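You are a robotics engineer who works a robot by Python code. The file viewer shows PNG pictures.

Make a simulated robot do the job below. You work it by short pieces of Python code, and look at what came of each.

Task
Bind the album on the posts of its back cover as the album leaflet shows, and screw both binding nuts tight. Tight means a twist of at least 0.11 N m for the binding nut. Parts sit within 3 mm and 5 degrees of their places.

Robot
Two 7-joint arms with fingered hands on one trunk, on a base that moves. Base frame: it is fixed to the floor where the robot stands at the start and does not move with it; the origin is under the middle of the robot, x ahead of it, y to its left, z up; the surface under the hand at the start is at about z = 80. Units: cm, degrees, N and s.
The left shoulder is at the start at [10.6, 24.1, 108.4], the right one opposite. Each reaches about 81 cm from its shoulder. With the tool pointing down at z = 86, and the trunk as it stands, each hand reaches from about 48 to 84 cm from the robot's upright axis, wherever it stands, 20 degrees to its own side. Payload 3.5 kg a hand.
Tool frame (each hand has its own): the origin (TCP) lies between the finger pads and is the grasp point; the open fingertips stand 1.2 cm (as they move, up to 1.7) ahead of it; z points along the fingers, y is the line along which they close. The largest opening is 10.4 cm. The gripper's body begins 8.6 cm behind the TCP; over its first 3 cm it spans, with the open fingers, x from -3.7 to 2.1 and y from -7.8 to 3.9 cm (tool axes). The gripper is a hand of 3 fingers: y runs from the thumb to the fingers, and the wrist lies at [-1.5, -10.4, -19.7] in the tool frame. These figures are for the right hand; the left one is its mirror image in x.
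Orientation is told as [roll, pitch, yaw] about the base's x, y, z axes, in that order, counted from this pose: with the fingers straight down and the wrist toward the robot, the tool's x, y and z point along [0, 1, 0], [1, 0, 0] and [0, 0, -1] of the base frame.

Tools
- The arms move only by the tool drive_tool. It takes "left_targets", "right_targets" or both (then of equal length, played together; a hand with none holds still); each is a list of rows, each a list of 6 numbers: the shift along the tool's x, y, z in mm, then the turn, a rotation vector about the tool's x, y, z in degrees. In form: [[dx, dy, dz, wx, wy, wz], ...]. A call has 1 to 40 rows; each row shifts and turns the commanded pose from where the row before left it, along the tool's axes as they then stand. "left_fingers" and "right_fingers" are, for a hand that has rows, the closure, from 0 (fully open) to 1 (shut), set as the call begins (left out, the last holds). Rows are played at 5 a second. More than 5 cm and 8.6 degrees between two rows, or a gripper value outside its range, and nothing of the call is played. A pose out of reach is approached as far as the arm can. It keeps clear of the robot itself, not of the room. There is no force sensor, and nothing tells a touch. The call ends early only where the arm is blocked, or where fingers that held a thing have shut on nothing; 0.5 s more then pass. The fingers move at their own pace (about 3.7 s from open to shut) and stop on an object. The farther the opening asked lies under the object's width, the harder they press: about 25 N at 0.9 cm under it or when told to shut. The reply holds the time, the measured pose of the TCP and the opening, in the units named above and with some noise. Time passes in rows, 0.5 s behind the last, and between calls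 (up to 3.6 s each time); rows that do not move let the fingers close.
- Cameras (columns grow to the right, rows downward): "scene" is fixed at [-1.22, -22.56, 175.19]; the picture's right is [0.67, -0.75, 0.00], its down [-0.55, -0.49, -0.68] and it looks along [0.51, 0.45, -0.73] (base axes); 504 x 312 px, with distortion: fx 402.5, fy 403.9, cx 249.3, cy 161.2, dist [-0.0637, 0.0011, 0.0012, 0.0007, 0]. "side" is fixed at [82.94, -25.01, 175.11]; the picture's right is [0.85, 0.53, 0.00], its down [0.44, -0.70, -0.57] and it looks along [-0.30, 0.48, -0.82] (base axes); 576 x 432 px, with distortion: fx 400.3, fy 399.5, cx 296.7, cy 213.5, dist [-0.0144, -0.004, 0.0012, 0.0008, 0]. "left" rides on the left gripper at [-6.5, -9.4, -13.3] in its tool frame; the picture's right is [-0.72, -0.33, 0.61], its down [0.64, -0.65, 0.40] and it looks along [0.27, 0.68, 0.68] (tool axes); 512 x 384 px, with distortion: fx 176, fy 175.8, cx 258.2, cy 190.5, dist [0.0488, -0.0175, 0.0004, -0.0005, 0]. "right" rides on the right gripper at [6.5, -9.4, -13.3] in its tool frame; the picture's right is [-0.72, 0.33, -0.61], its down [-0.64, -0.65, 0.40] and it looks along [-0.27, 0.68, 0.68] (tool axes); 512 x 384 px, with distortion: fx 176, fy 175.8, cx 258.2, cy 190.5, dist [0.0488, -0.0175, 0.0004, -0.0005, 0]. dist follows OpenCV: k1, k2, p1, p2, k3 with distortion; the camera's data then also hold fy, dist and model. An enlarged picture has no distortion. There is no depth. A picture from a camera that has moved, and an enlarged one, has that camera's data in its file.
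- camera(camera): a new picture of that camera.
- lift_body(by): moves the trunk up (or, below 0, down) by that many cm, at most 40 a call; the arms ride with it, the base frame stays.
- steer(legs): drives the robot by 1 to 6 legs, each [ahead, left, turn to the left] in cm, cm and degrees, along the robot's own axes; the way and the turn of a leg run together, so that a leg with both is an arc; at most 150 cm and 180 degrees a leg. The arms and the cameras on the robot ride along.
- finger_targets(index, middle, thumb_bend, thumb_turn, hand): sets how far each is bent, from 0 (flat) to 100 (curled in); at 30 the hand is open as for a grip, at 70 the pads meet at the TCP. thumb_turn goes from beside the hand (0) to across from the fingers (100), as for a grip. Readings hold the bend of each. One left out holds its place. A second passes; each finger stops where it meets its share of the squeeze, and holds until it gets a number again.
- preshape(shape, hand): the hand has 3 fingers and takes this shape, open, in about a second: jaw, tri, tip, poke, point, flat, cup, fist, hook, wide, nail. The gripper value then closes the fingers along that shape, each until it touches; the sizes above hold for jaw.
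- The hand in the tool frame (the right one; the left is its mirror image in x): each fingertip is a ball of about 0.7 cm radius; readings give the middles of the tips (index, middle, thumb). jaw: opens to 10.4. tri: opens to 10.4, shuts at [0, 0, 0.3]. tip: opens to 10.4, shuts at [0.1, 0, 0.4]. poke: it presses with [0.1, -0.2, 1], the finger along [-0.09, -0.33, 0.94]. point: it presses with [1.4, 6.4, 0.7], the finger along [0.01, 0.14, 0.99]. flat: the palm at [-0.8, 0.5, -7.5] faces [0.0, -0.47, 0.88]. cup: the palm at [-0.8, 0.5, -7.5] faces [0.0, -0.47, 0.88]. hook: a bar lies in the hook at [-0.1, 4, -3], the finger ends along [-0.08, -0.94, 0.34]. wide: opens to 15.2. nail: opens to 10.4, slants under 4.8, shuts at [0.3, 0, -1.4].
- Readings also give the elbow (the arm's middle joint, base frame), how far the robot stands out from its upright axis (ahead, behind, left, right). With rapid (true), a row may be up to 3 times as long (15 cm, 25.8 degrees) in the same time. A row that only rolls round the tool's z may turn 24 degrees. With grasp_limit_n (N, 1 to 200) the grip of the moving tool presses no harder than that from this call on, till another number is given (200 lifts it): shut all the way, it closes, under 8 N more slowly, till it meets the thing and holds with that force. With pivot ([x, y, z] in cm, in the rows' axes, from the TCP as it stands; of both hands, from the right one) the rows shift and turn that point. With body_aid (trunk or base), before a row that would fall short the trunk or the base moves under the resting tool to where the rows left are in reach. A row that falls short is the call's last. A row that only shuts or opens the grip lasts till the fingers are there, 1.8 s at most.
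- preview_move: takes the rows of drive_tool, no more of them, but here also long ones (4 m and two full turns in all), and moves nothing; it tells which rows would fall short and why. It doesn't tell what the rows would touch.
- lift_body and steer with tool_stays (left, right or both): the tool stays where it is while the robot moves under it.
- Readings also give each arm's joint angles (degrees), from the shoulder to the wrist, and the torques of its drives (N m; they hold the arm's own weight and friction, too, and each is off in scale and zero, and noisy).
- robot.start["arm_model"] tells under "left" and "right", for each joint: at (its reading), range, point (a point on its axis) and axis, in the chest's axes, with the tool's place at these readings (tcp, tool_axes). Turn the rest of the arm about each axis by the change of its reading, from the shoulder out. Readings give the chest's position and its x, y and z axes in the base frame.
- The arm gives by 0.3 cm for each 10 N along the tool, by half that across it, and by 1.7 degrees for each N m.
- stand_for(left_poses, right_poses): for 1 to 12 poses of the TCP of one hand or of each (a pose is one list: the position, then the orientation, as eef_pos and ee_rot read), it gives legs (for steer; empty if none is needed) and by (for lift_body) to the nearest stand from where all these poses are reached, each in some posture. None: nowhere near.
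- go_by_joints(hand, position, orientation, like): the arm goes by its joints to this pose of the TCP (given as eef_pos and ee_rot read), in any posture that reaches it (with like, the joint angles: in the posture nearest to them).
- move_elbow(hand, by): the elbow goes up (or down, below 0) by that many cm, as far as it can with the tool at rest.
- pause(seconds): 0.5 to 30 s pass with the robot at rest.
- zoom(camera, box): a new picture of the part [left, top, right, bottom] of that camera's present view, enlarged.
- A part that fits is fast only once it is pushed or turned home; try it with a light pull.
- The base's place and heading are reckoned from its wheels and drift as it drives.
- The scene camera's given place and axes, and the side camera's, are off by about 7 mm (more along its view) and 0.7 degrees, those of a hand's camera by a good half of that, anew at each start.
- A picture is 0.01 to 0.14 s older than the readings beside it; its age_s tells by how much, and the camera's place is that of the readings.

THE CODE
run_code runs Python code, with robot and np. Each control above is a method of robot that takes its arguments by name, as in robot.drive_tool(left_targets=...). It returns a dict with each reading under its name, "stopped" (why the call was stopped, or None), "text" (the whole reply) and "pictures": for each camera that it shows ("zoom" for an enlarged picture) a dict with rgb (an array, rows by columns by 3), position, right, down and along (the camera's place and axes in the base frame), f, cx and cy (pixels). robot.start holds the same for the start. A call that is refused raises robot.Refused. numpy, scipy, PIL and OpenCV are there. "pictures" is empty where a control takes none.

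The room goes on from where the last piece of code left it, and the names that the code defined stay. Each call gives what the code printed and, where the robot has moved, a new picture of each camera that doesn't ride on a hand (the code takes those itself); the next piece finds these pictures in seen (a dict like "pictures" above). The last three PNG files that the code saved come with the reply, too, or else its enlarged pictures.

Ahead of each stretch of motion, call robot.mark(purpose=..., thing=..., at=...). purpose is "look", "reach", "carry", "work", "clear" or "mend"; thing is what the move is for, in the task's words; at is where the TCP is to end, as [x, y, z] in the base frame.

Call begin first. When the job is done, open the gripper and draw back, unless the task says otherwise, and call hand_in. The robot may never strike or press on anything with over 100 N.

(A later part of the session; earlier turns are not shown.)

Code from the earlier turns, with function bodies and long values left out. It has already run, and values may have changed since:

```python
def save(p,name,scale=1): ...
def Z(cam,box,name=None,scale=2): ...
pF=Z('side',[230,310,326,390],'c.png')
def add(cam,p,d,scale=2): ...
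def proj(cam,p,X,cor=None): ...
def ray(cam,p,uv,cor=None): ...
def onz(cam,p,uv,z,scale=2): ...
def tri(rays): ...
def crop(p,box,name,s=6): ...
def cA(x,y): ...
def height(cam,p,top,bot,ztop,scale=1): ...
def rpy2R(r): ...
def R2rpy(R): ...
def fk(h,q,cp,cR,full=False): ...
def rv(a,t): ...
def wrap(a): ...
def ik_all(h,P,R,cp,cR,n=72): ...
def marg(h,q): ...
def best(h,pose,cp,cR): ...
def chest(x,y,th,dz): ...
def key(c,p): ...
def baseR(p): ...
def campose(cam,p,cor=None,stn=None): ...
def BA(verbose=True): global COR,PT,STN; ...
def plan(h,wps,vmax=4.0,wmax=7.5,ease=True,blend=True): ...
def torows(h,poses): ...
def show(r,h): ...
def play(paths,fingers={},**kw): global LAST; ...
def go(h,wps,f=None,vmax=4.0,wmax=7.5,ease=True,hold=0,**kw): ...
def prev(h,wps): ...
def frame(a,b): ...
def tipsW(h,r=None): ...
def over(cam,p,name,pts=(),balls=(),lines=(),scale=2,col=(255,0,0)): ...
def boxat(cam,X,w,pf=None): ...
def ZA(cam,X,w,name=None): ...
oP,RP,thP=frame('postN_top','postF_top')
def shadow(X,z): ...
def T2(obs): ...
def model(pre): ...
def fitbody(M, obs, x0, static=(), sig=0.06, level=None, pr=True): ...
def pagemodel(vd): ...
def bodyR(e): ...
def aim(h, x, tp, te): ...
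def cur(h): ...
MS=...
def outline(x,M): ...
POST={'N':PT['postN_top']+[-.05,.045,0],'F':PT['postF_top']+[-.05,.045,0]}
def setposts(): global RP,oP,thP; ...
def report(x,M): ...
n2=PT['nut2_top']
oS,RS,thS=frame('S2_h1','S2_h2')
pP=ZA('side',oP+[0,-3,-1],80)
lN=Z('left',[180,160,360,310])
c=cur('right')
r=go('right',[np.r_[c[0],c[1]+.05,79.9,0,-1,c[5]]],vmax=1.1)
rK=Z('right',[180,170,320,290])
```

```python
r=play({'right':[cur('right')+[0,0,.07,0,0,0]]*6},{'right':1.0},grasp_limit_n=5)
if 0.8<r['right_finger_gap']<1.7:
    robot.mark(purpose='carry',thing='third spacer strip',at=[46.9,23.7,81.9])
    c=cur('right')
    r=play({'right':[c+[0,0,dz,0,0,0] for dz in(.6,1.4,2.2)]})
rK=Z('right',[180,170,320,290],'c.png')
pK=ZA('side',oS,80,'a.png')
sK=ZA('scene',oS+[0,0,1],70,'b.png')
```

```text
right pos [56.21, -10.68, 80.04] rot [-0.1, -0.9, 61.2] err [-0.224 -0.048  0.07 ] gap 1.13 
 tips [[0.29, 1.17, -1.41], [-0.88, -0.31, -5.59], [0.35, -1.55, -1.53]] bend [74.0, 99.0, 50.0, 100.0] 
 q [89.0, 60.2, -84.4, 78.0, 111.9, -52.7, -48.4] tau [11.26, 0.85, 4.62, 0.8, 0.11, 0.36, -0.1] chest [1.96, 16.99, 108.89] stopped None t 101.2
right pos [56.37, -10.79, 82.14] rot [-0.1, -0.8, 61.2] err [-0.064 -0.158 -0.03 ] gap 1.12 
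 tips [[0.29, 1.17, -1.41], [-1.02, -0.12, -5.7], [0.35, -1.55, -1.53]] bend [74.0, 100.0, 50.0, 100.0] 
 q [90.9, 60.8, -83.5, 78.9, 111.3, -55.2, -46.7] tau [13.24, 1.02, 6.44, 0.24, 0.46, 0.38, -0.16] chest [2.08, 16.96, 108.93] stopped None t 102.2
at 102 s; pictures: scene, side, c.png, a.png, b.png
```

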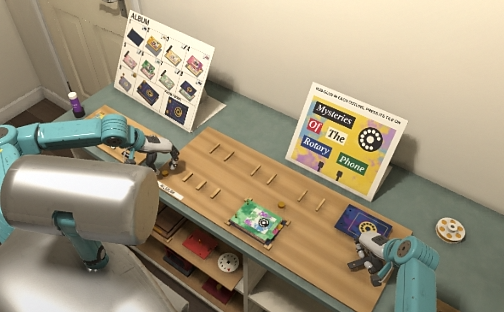

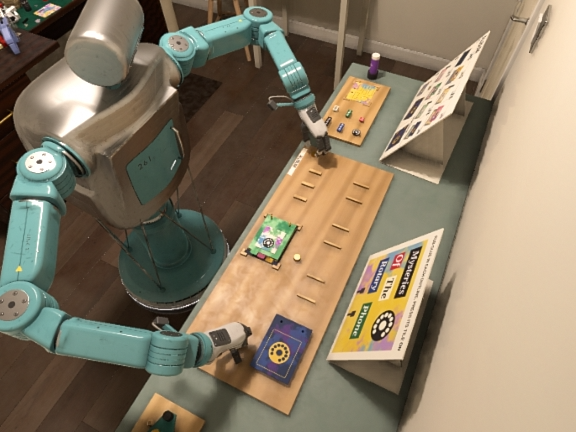

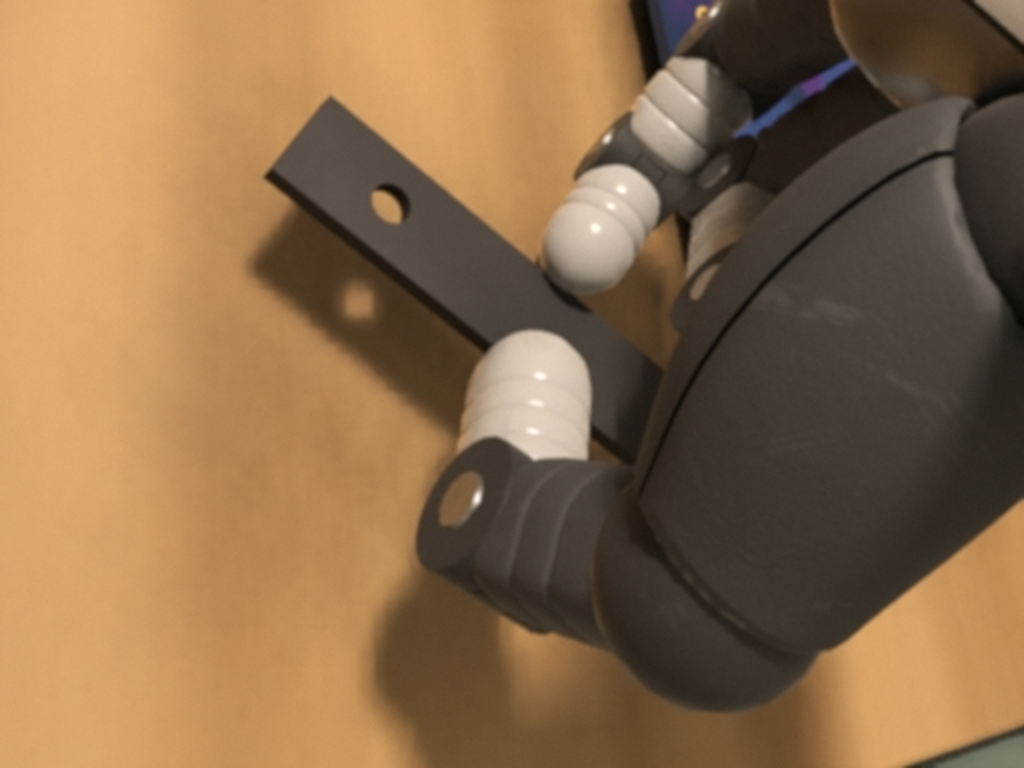

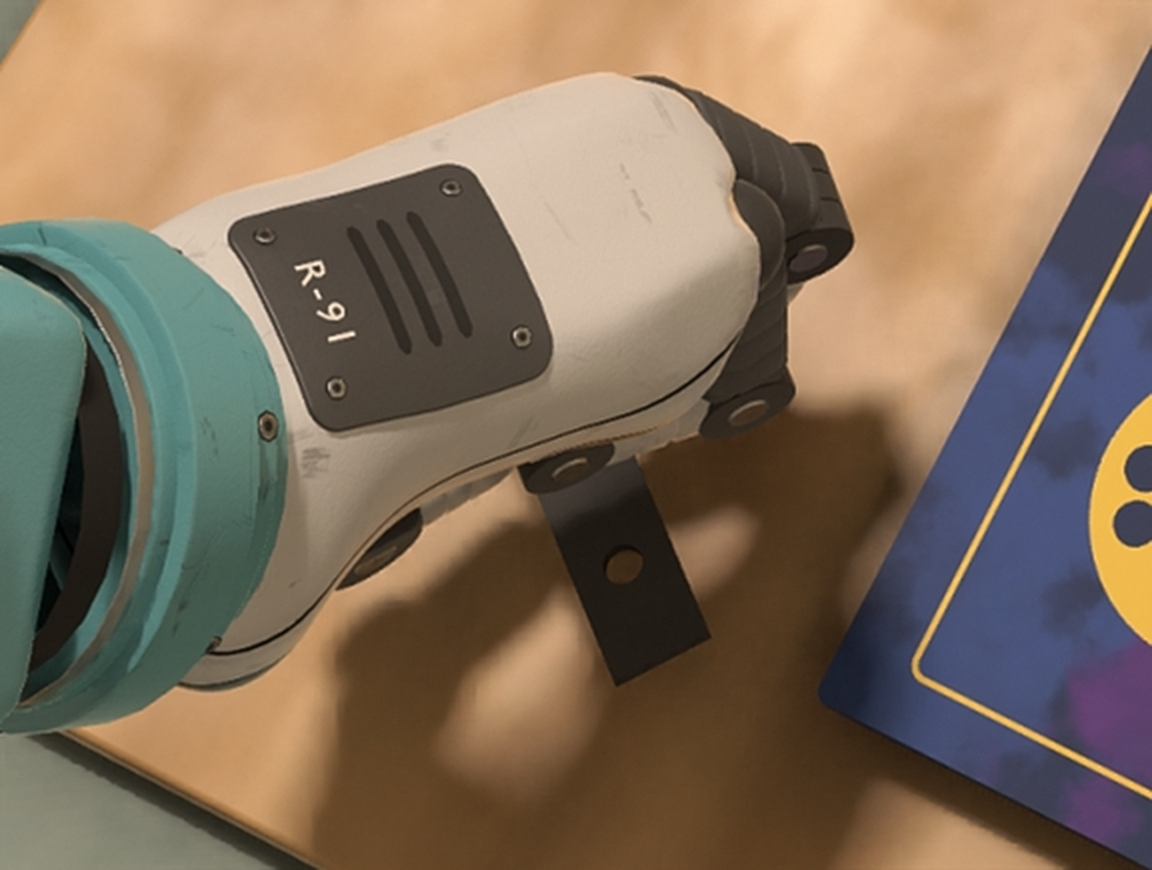

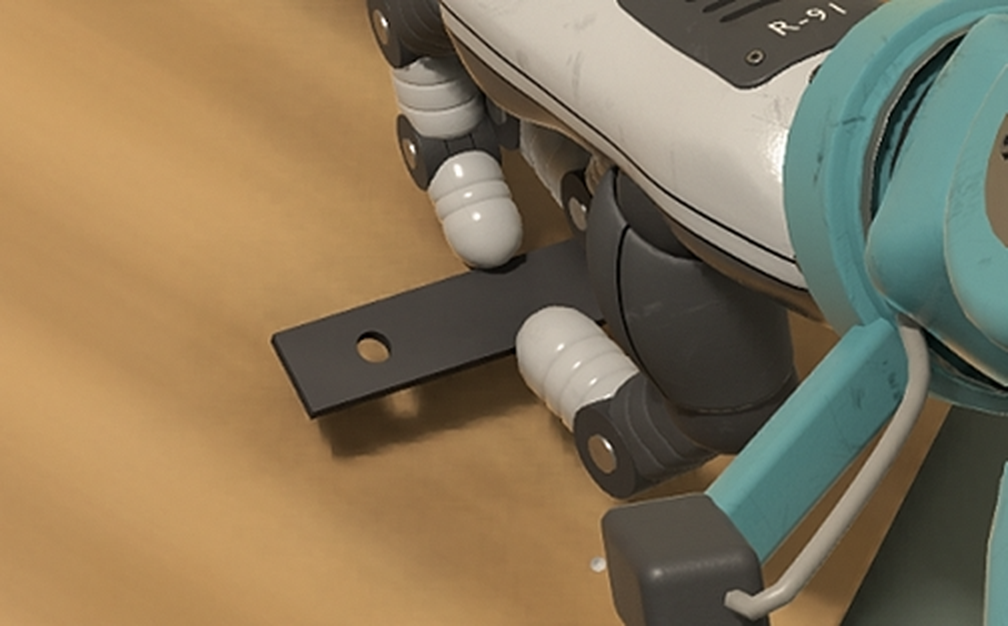

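```python
x=fitbody(MS,[('right',rK,dict(hN=(391,204),NL=(330,95),NR=(268,171))),('side',pK,dict(hF=(624,564),FL=(711,636),FR=(618,685))),('scene',sK,dict(hN=(374,346),NL=(272,335),NR=(311,411)))],[56,-10.7,83.2,0,0,-29],level=5,sig=.15)
x[3]=0; x[4]-=2; x[5]+=1.5
w=aim('right',x,oP+[0.1,-.1,1.0],[0,0,thP]); print(w)
c=cur('right')
W=[c+(w-c)*.08+[0,0,1.8,0,0,0],c+(w-c)*.94+[0,0,.9,0,0,0],w]
prev('right',W)
r=go('right',W,vmax=3.4)
rK=Z('right',[150,150,330,300],'c.png')
pK=ZA('side',oP,80,'a.png')
sK=ZA('scene',oP,70,'b.png')
```

```text
body [ 56.053 -10.842  82.796   2.618  -2.602 -30.822] sd [0.021 0.006 0.016 0.819 0.726 0.165] 
stn [-0.019  0.054 -0.161 -0.002  0.018 -0.01 ] res [-0.9  1.3 -0.5 -0.1  1.3 -1.2  1.9  3.1 -0.5 -2.2 -1.2 -1.4 -1.2  1.3  0.9 -2.1  0.9  1.  -0.1  0.4 -1.1 -0.   0.3 -0.1  0.5 -0.5]
[47.108 23.791 84.058  4.602 -1.038 97.131]
every row is in reach
right fingertips at the last pose, as now bent (base frame): [[46.7, 24.9, 85.5], [48.4, 23.6, 89.7], [47.0, 22.2, 85.5]]
right pos [46.92, 23.88, 84.18] rot [4.5, -1.0, 97.0] err [-0.188  0.089  0.122] gap 1.11 
 tips [[0.29, 1.17, -1.41], [-1.02, -0.12, -5.7], [0.35, -1.55, -1.53]] bend [74.0, 100.0, 50.0, 100.0] 
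 q [96.1, 18.2, -87.4, 75.8, 109.7, -59.8, -39.5] tau [15.62, -0.14, 6.2, 1.14, 0.33, 0.56, -0.08] chest [2.13, 17.04, 109.04] stopped None t 105.3
at 105 s; pictures: scene, side, c.png, a.png, b.png
```

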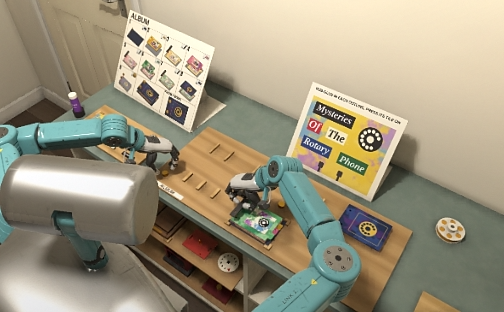

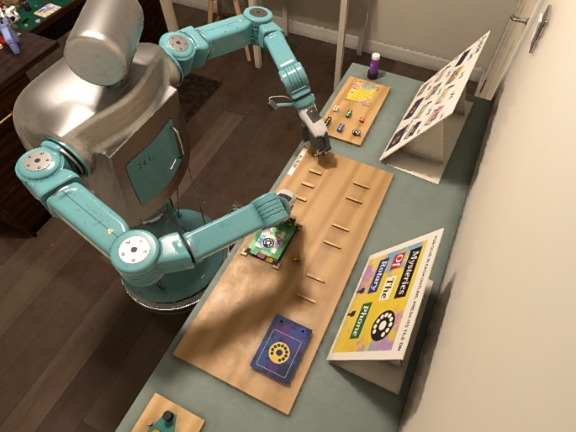

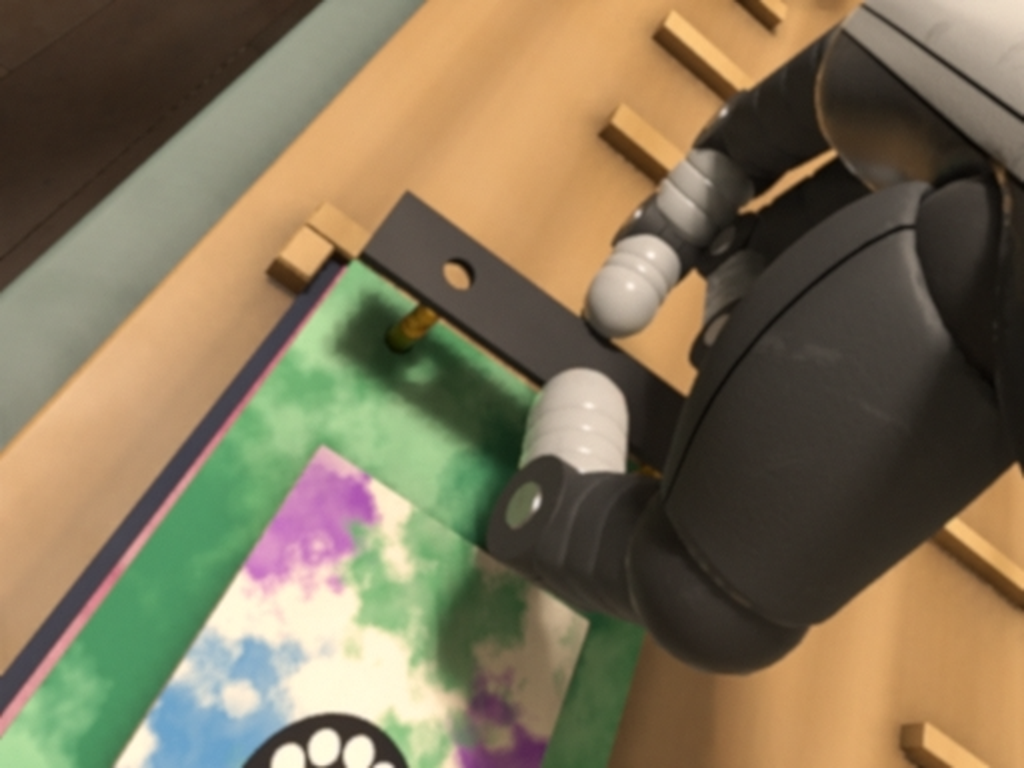

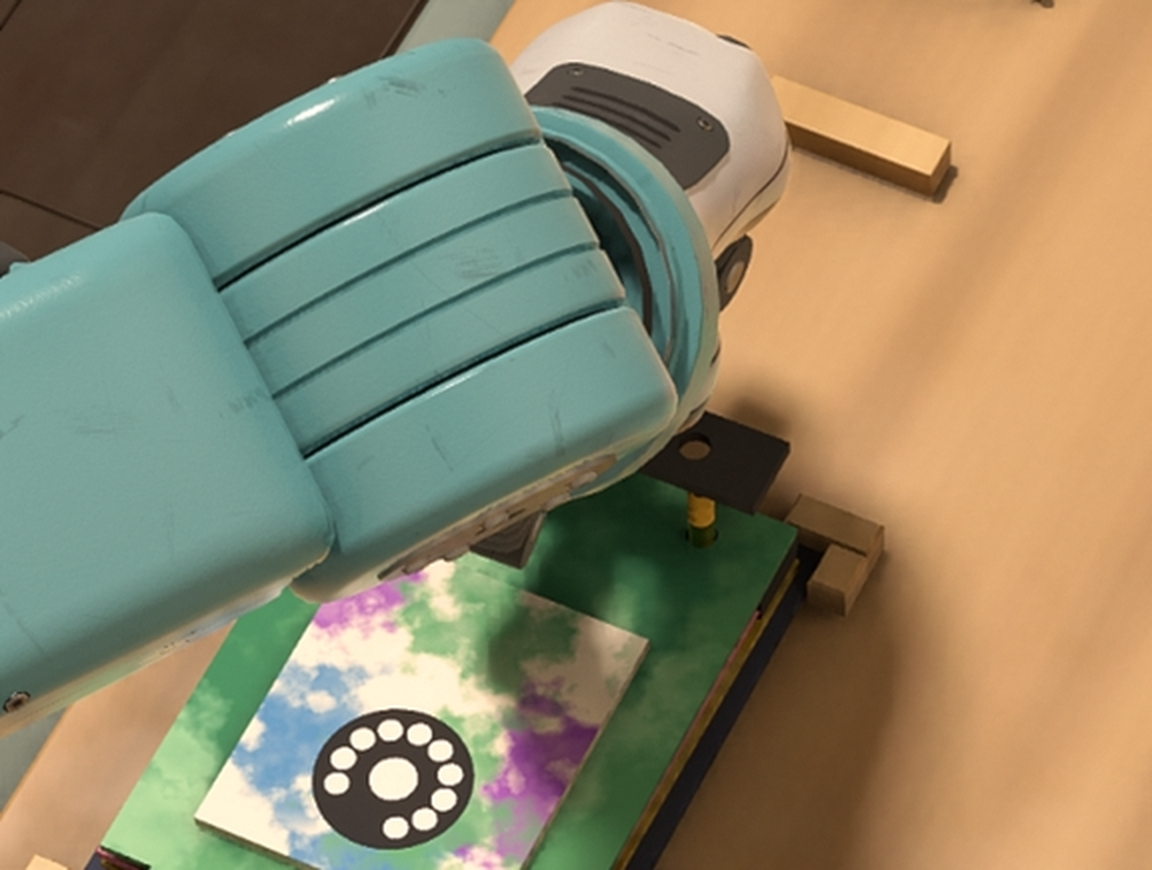

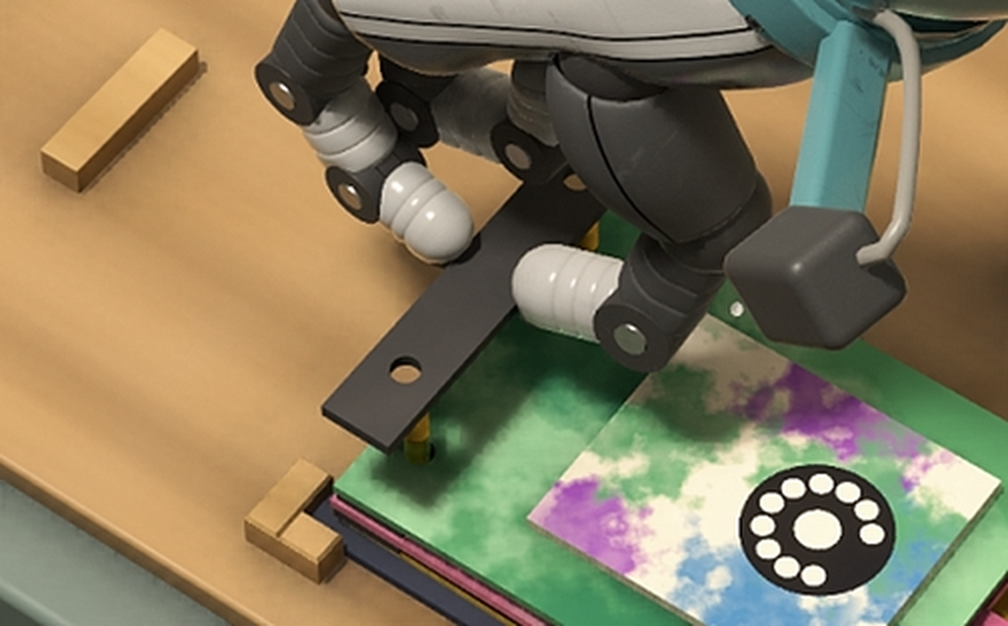

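```python
PT['G2_c'],e=onz('scene',sK,(527,517),82.51),0
OB=[('right',rK,dict(hN=(459.5,274),NL=(408,189),NR=(361,253))),('side',pK,dict(hF=(695,447),FL=(791,442),FR=(755,505))),('scene',sK,dict(hN=(404.5,369),NL=(320,407),NR=(388,445)))]
x=fitbody(MS,OB[1:],np.r_[oP,0,0,6]); report(x,MS)
x=fitbody(MS,OB,np.r_[oP,0,0,6],[('right',rK,dict(G2_c=(322,445)))],sig=.15); report(x,MS)
if np.linalg.norm((x[:3]-oP)[:2])<.8 and abs(x[4])<8:
    x[3]=0
    P=[aim('right',x,oP+[0,0.04,dz]+(x[:3]-oP)*[k,k,0],[0,x[4]*k,thP+(x[5]-thP)*k]) for dz,k in[(0.85,.3),(0.5,0)]]
    r=play({'right':P})
    rK=Z('right',[150,150,330,300],'c.png')
    pK=ZA('side',oP,80,'a.png')
    sK=ZA('scene',oP,70,'b.png')
```

```text
body [46.699 23.598 84.984 -1.689 -0.221  7.08 ] sd [0.023 0.013 0.022 0.946 0.794 0.423] 
stn [0. 0. 0. 0. 0. 0.] res [ 1.1 -2.7 -0.5  1.2 -0.3  1.  -0.2  0.5  1.2 -0.2 -0.5  0.2  0.   0.   0.   0.   0.   0. ]
N hole-post [-0.173  0.076  1.269]
F hole-post [-0.176  0.113  1.299]
body [46.714 23.59  84.989  1.156 -0.727  6.898] sd [0.015 0.011 0.018 0.78  0.54  0.29 ] 
stn [-0.193 -0.001  0.174 -0.018  0.006  0.001] res [-0.3 -0.3 -1.1  1.8  1.7 -2.8  1.4 -2.6 -0.2 -0.3 -0.3  2.3  0.4  0.7  1.6 -1.3 -0.2  2.3 -0.4  1.3 -1.3 -0.   1.2 -0.3  0.1  0. ]
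N hole-post [-0.159  0.077  1.25 ]
F hole-post [-0.16   0.096  1.328]
right pos [47.1, 23.66, 83.25] rot [5.3, -1.1, 96.9] err [-0.157 -0.082 -0.013] gap 1.11 
 tips [[0.29, 1.17, -1.41], [-1.02, -0.12, -5.7], [0.22, -1.48, -1.43]] bend [74.0, 100.0, 50.0, 100.0] 
 q [95.0, 17.7, -87.2, 74.0, 110.1, -60.2, -41.0] tau [16.43, -1.13, 6.22, 0.86, 0.44, 0.41, -0.14] chest [2.14, 17.04, 109.04] stopped None t 106.0
at 106 s; pictures: scene, side, c.png, a.png, b.png
```

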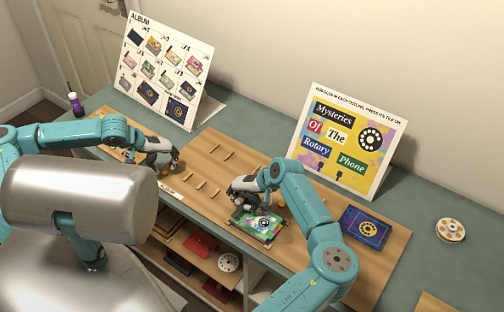

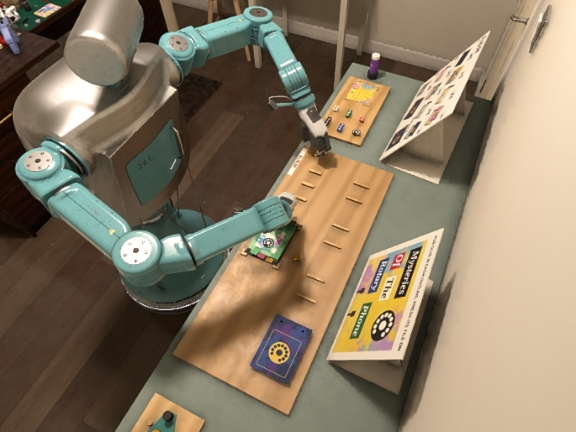

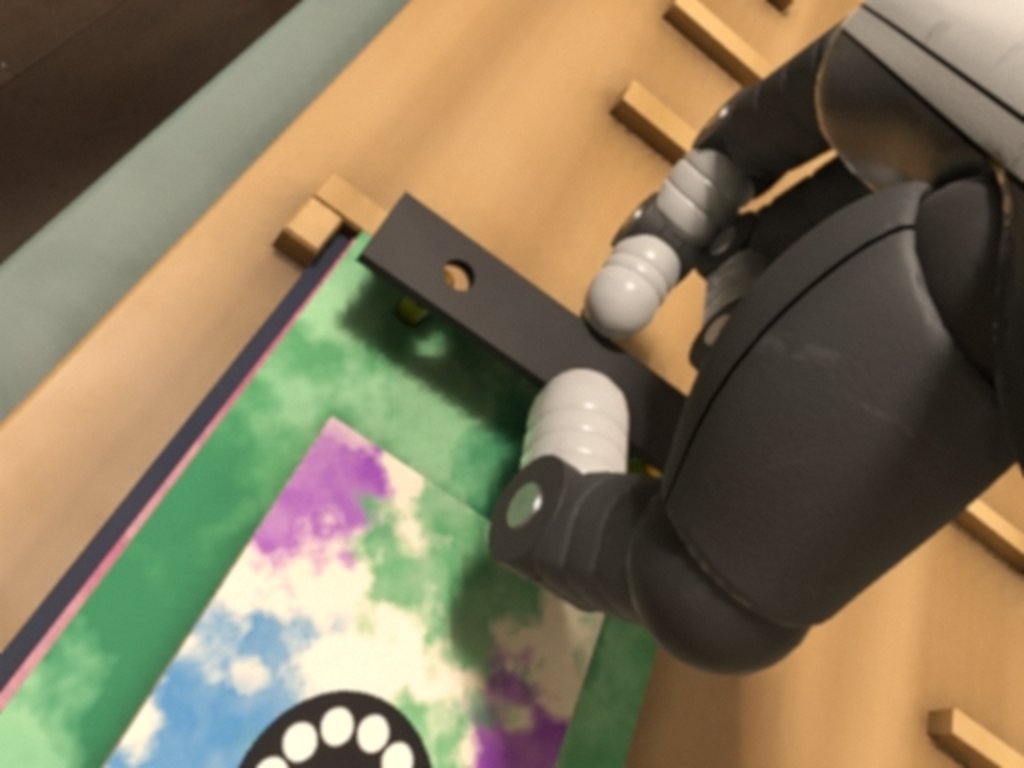

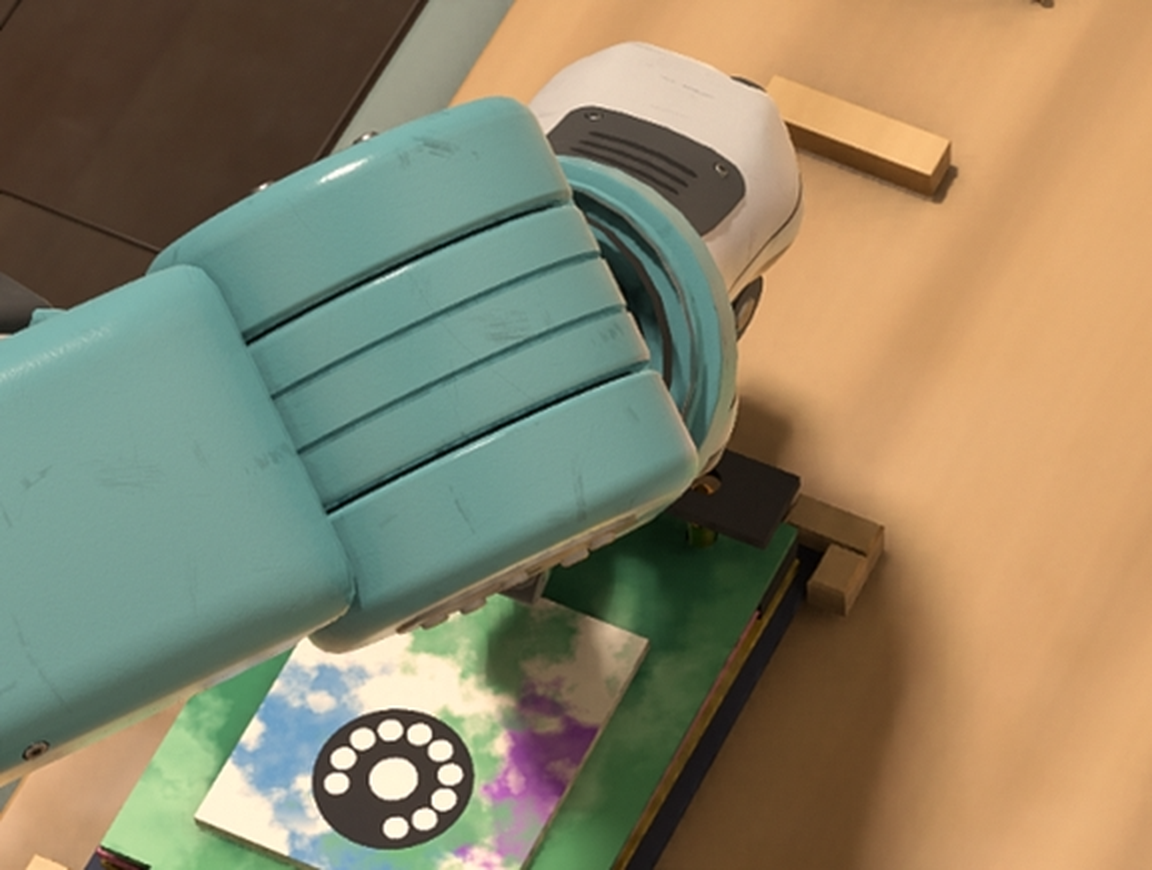

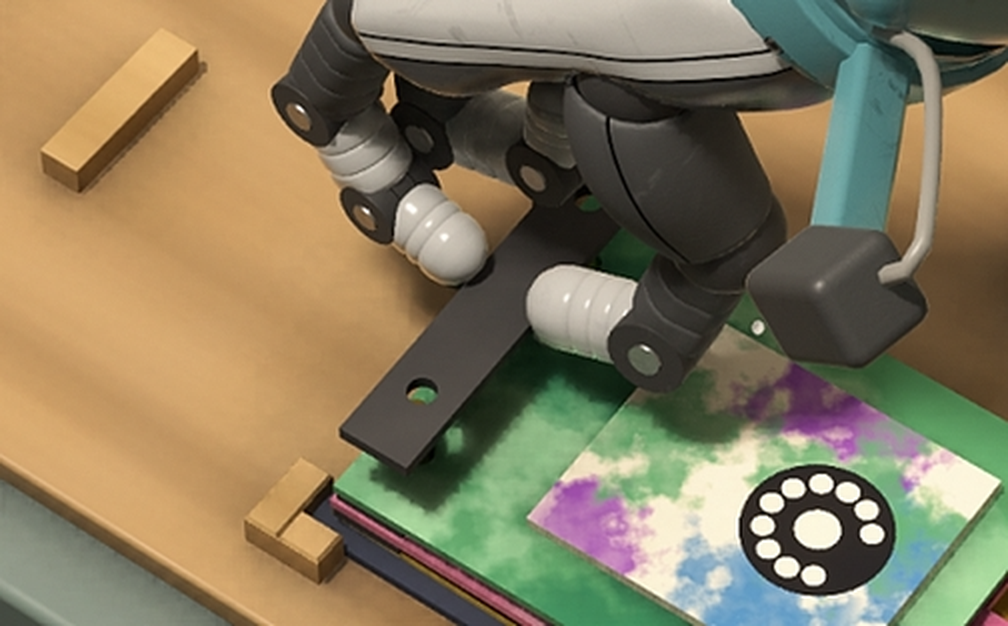

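```python
OB=[('right',rK,dict(hN=(459,275.5),NL=(407,192),NR=(360,256))),('side',pK,dict(hF=(707,481),FL=(802,477),FR=(766,540))),('scene',sK,dict(hN=(422,390),NL=(338,429),NR=(406,467)))]
x=fitbody(MS,OB,np.r_[oP,0,0,6],[('right',rK,dict(G2_c=(332,416)))],sig=.15); report(x,MS)
if np.linalg.norm((x[:3]-oP)[:2])<.2:
    x[3]=0
    r=play({'right':[aim('right',x,oP+[-.02,.02,dz],[0,0,thP]) for dz in(.45,.3,0,-.35)]})
    rK=Z('right',[150,150,330,300],'c.png')
    pK=ZA('side',oP,80,'a.png')
    sK=ZA('scene',oP,70,'b.png')
```

```text
body [47.028 23.465 84.14   1.162 -1.683  6.954] sd [0.014 0.011 0.018 0.789 0.517 0.276] 
stn [-0.206 -0.144 -0.012 -0.023  0.007  0.007] res [ 0.5  0.1 -1.7  1.5  1.2 -2.4  0.7 -0.9 -0.3 -1.   0.1  1.6  0.   0.7  1.6 -1.6 -0.6  1.7 -0.2  0.8 -1.4 -1.  -0.1 -0.3  0.1  0.1]
N hole-post [ 0.156 -0.051  0.354]
F hole-post [ 0.152 -0.026  0.526]
right pos [46.94, 23.79, 82.43] rot [7.0, -1.1, 96.4] err [-0.119 -0.007 -0.036] gap 1.11 
 tips [[0.29, 1.17, -1.41], [-1.02, -0.12, -5.7], [0.22, -1.48, -1.43]] bend [74.0, 100.0, 50.0, 100.0] 
 q [93.8, 17.0, -87.0, 72.3, 110.6, -60.8, -41.3] tau [15.9, -1.2, 5.94, 1.37, 0.38, 0.48, -0.07] chest [2.14, 17.04, 109.04] stopped None t 107.2
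at 107 s; pictures: scene, side, c.png, a.png, b.png
```

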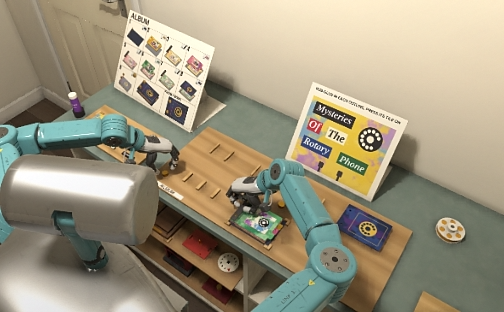

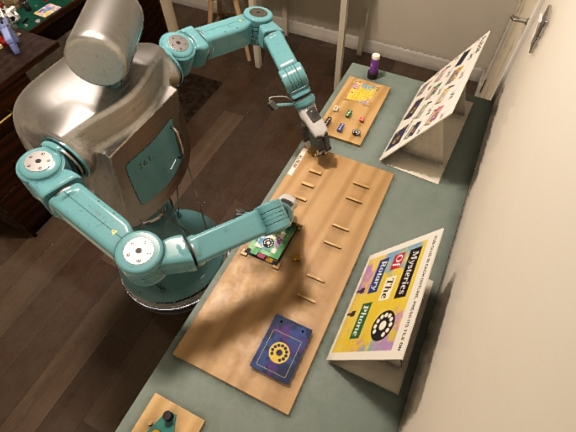

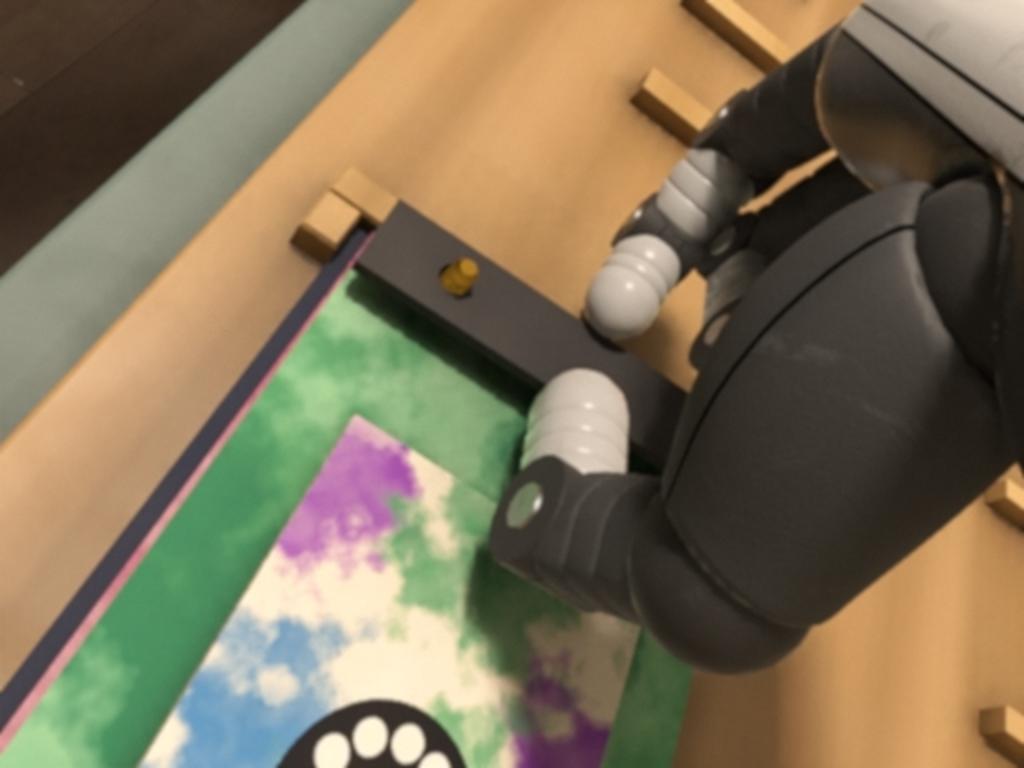

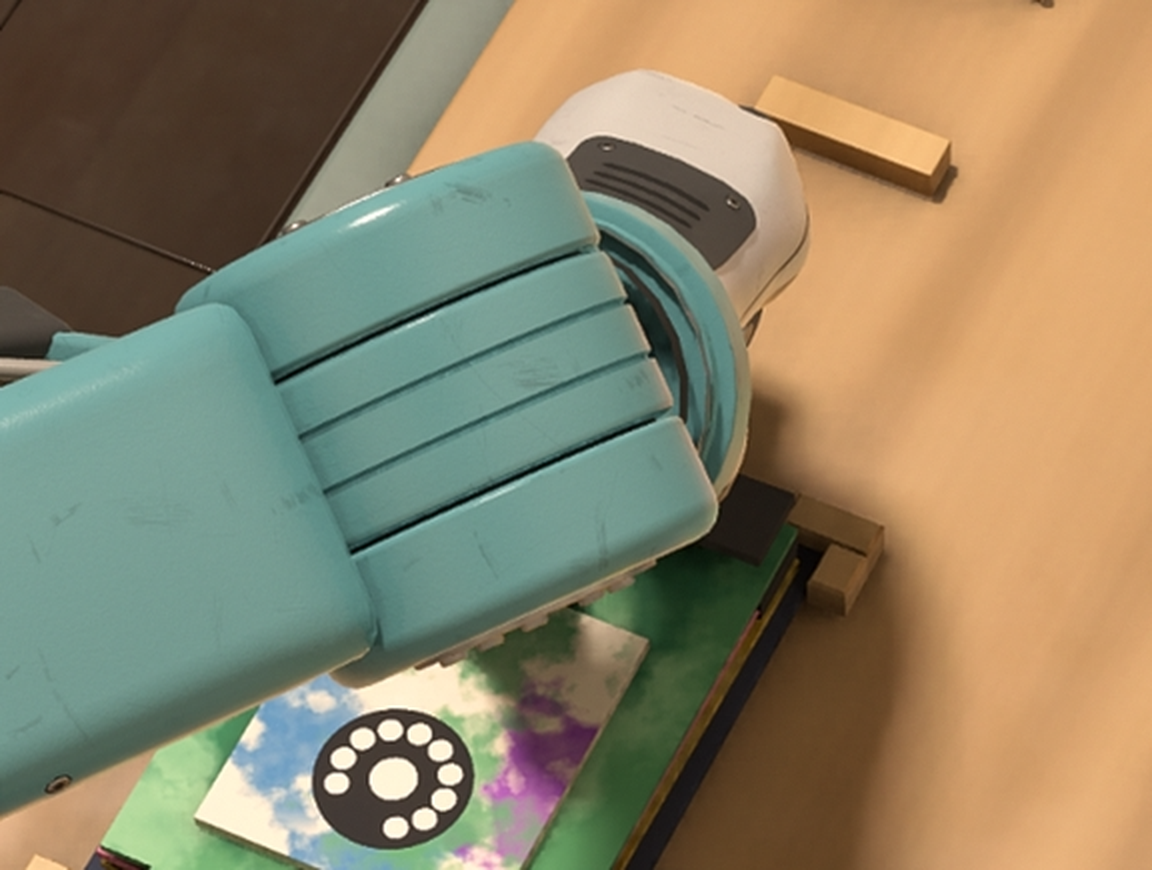

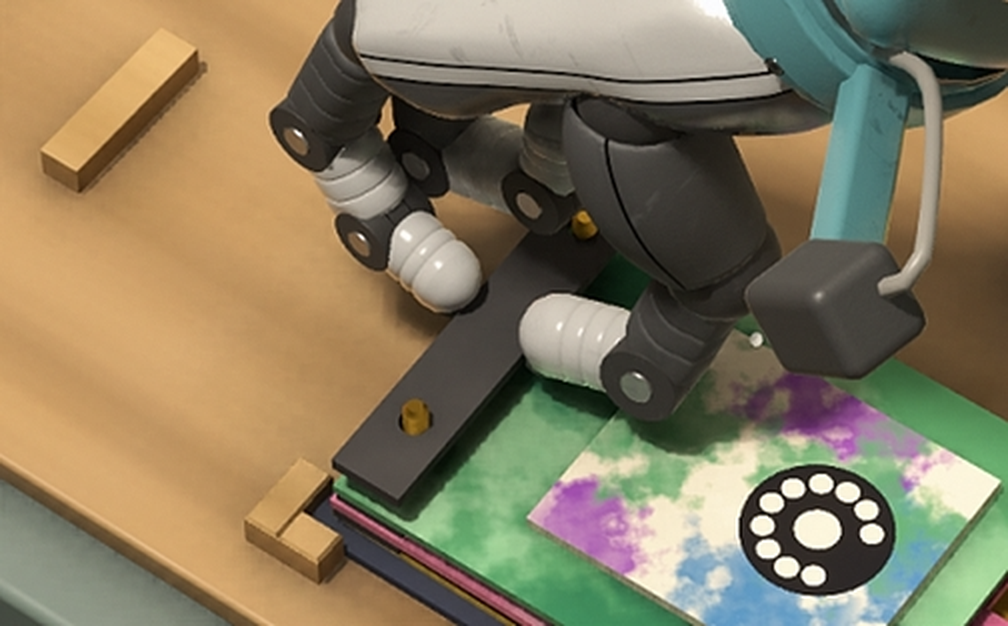

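```python
c=cur('right')
r=play({'right':[c+[0,0,-.35,0,0,0]]})
robot.mark(purpose='clear',thing='third spacer strip',at=[48.0,22.0,87.0])
r=play({'right':[cur('right')]},{'right':0.75})
rK=Z('right',[150,150,330,300],'c.png')
sK=ZA('scene',oP,70,'b.png')
oC,RC,thC=frame('C_hN','C_hF')
for q in [(559,37),(951,218),(682,811),(269,602)]: print(RC.T@(onz('side',pF,q,oC[2])-oC))
print(oC,thC)
```

```text
right pos [46.93, 23.81, 82.05] rot [7.0, -1.1, 96.4] err [-0.129  0.013 -0.066] gap 1.11 
 tips [[0.29, 1.17, -1.41], [-1.02, -0.12, -5.7], [0.22, -1.48, -1.43]] bend [74.0, 100.0, 50.0, 100.0] 
 q [93.4, 17.0, -87.1, 72.2, 110.4, -60.6, -41.5] tau [16.19, -1.15, 6.21, 1.12, 0.44, 0.47, -0.12] chest [2.14, 17.04, 109.04] stopped None t 107.8
right pos [46.94, 23.82, 82.08] rot [7.0, -1.1, 96.4] err [-0.119  0.023 -0.036] gap 2.5 
 tips [[0.23, 1.97, -1.3], [-0.88, -0.41, -4.84], [0.18, -2.03, -1.49]] bend [71.0, 93.0, 50.0, 100.0] 
 q [93.4, 17.0, -87.1, 72.2, 110.4, -60.6, -41.5] tau [15.89, -0.82, 6.1, 1.26, 0.47, 0.44, -0.09] chest [2.14, 17.04, 109.04] stopped None t 109.1
[-4.802  1.286  0.   ]
[4.786 1.268 0.   ]
[  4.788 -12.104   0.   ]
[ -4.759 -12.098   0.   ]
[65.177  0.419 81.765] 6.768553919335512
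at 109 s; pictures: scene, side, c.png, b.png
```

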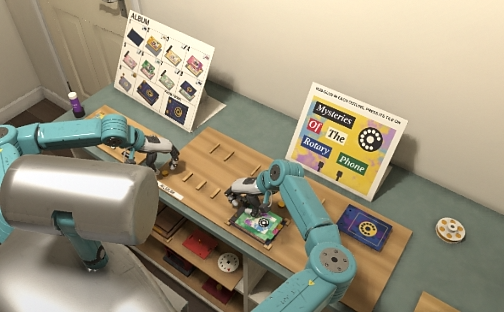

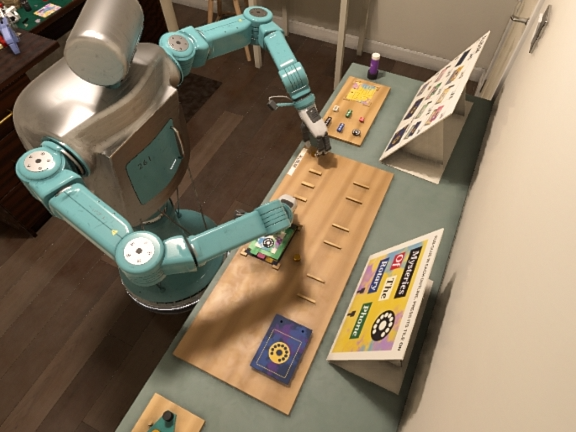

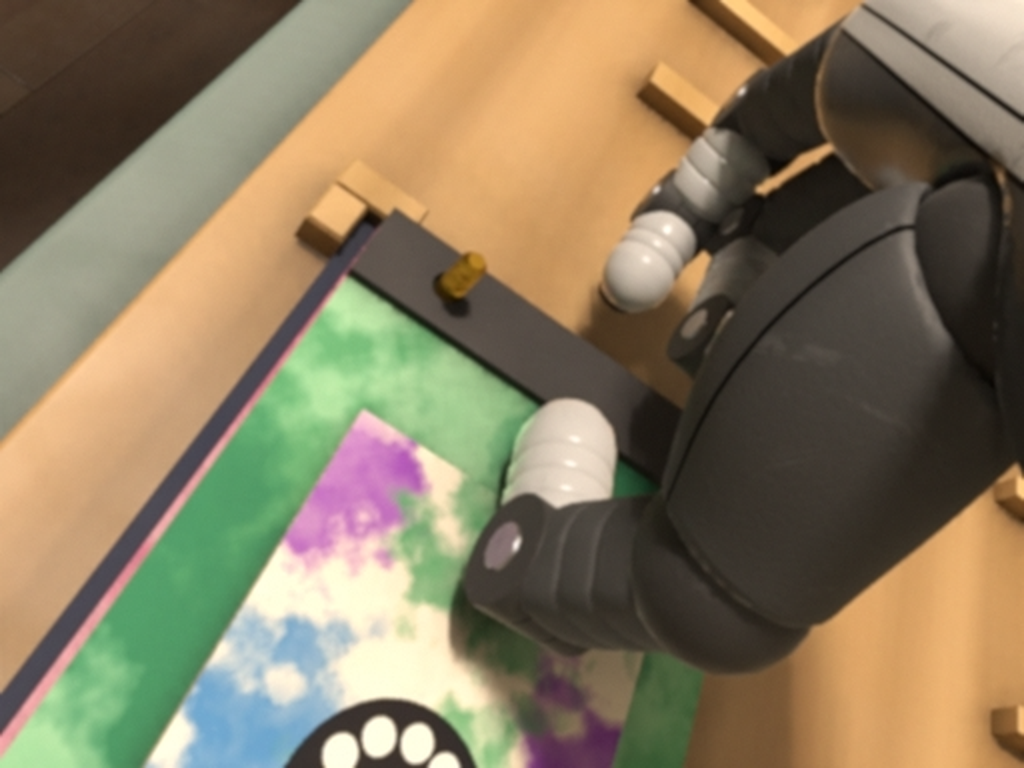

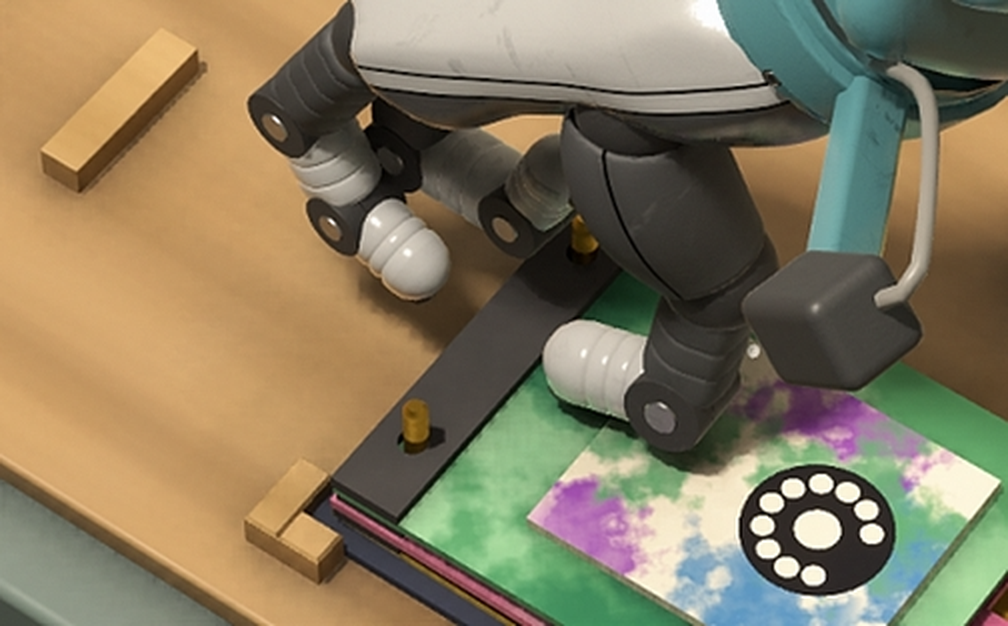

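```python
gC=oC+RC@[0,-5.35,0]; print(gC)
c=cur('right')
r=go('right',[c+[0,0,3.2,-2,0,0],[48.5,21.5,87.2,2,-1,87]],f=0.0)
robot.mark(purpose='reach',thing='front cover',at=[float(gC[0]),float(gC[1]),81.85])
r=robot.preshape(shape='jaw',hand='right'); show(r,'right')
r=go('right',[[gC[0]-1,gC[1]+1.2,86.5,0,-.7,thC+4],[gC[0]+.2,gC[1]+.1,84.0,0,-.7,thC]],f=0.0)
print(tipsW('right'))
rF=ZA('right',gC,200); over('right',rF,'a.png',[PT[n] for n in PT if n.startswith('C_')],tipsW('right'))
pH=ZA('side',gC,90); over('side',pH,'b.png',[],tipsW('right'))
pP=ZA('side',oP+[0,-3,-1],80); over('side',pP,'c.png',[POST['N'],POST['F']])
print((tipsW('right')-oC)@RC)
```

```text
[65.807 -4.894 81.765]
right pos [48.41, 21.45, 87.13] rot [2.0, -0.9, 86.9] err [-0.09 -0.05 -0.07] gap 10.0 
 tips [[0.04, 5.39, 0.38], [-0.88, -0.45, -4.66], [-0.03, -5.86, 0.25]] bend [33.0, 93.0, 30.0, 97.0] 
 q [100.9, 24.9, -89.2, 84.5, 105.1, -55.1, -26.2] tau [15.57, -1.0, 6.85, 0.24, 0.37, 0.5, -0.11] chest [2.14, 17.04, 109.05] stopped None t 110.4
right pos [48.38, 21.5, 87.15] rot [2.0, -0.9, 86.9] err [-0.12  0.   -0.05] gap 10.22 
 tips [[0.59, 5.75, 0.3], [-1.12, 5.58, 0.4], [0.06, -6.01, 0.22]] bend [30.0, 33.0, 30.0, 97.0] 
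 q [100.9, 24.8, -89.2, 84.4, 105.1, -55.2, -26.3] tau [15.5, -0.67, 6.62, 0.5, 0.32, 0.64, -0.11] chest [2.13, 17.04, 109.06] stopped None t 111.3
right pos [65.73, -4.73, 83.75] rot [0.2, -0.5, 6.6] err [-0.277  0.064 -0.25 ] gap 10.36 
 tips [[0.59, 5.75, 0.3], [-1.07, 5.92, 0.4], [0.06, -6.01, 0.22]] bend [30.0, 30.0, 30.0, 97.0] 
 q [104.6, 43.3, -101.3, 76.7, 67.6, -49.6, 44.2] tau [15.34, -1.2, 6.48, -0.52, -0.22, 0.56, -0.16] chest [2.11, 17.04, 109.08] stopped None t 114.4
[[71.376 -3.482 83.502]
 [71.737 -5.111 83.398]
 [59.755 -5.36  83.478]]
[[ 5.697 -4.604  1.737]
 [ 5.863 -6.264  1.633]
 [-6.065 -5.1    1.713]]
at 114 s; pictures: scene, side, a.png, b.png, c.png
```

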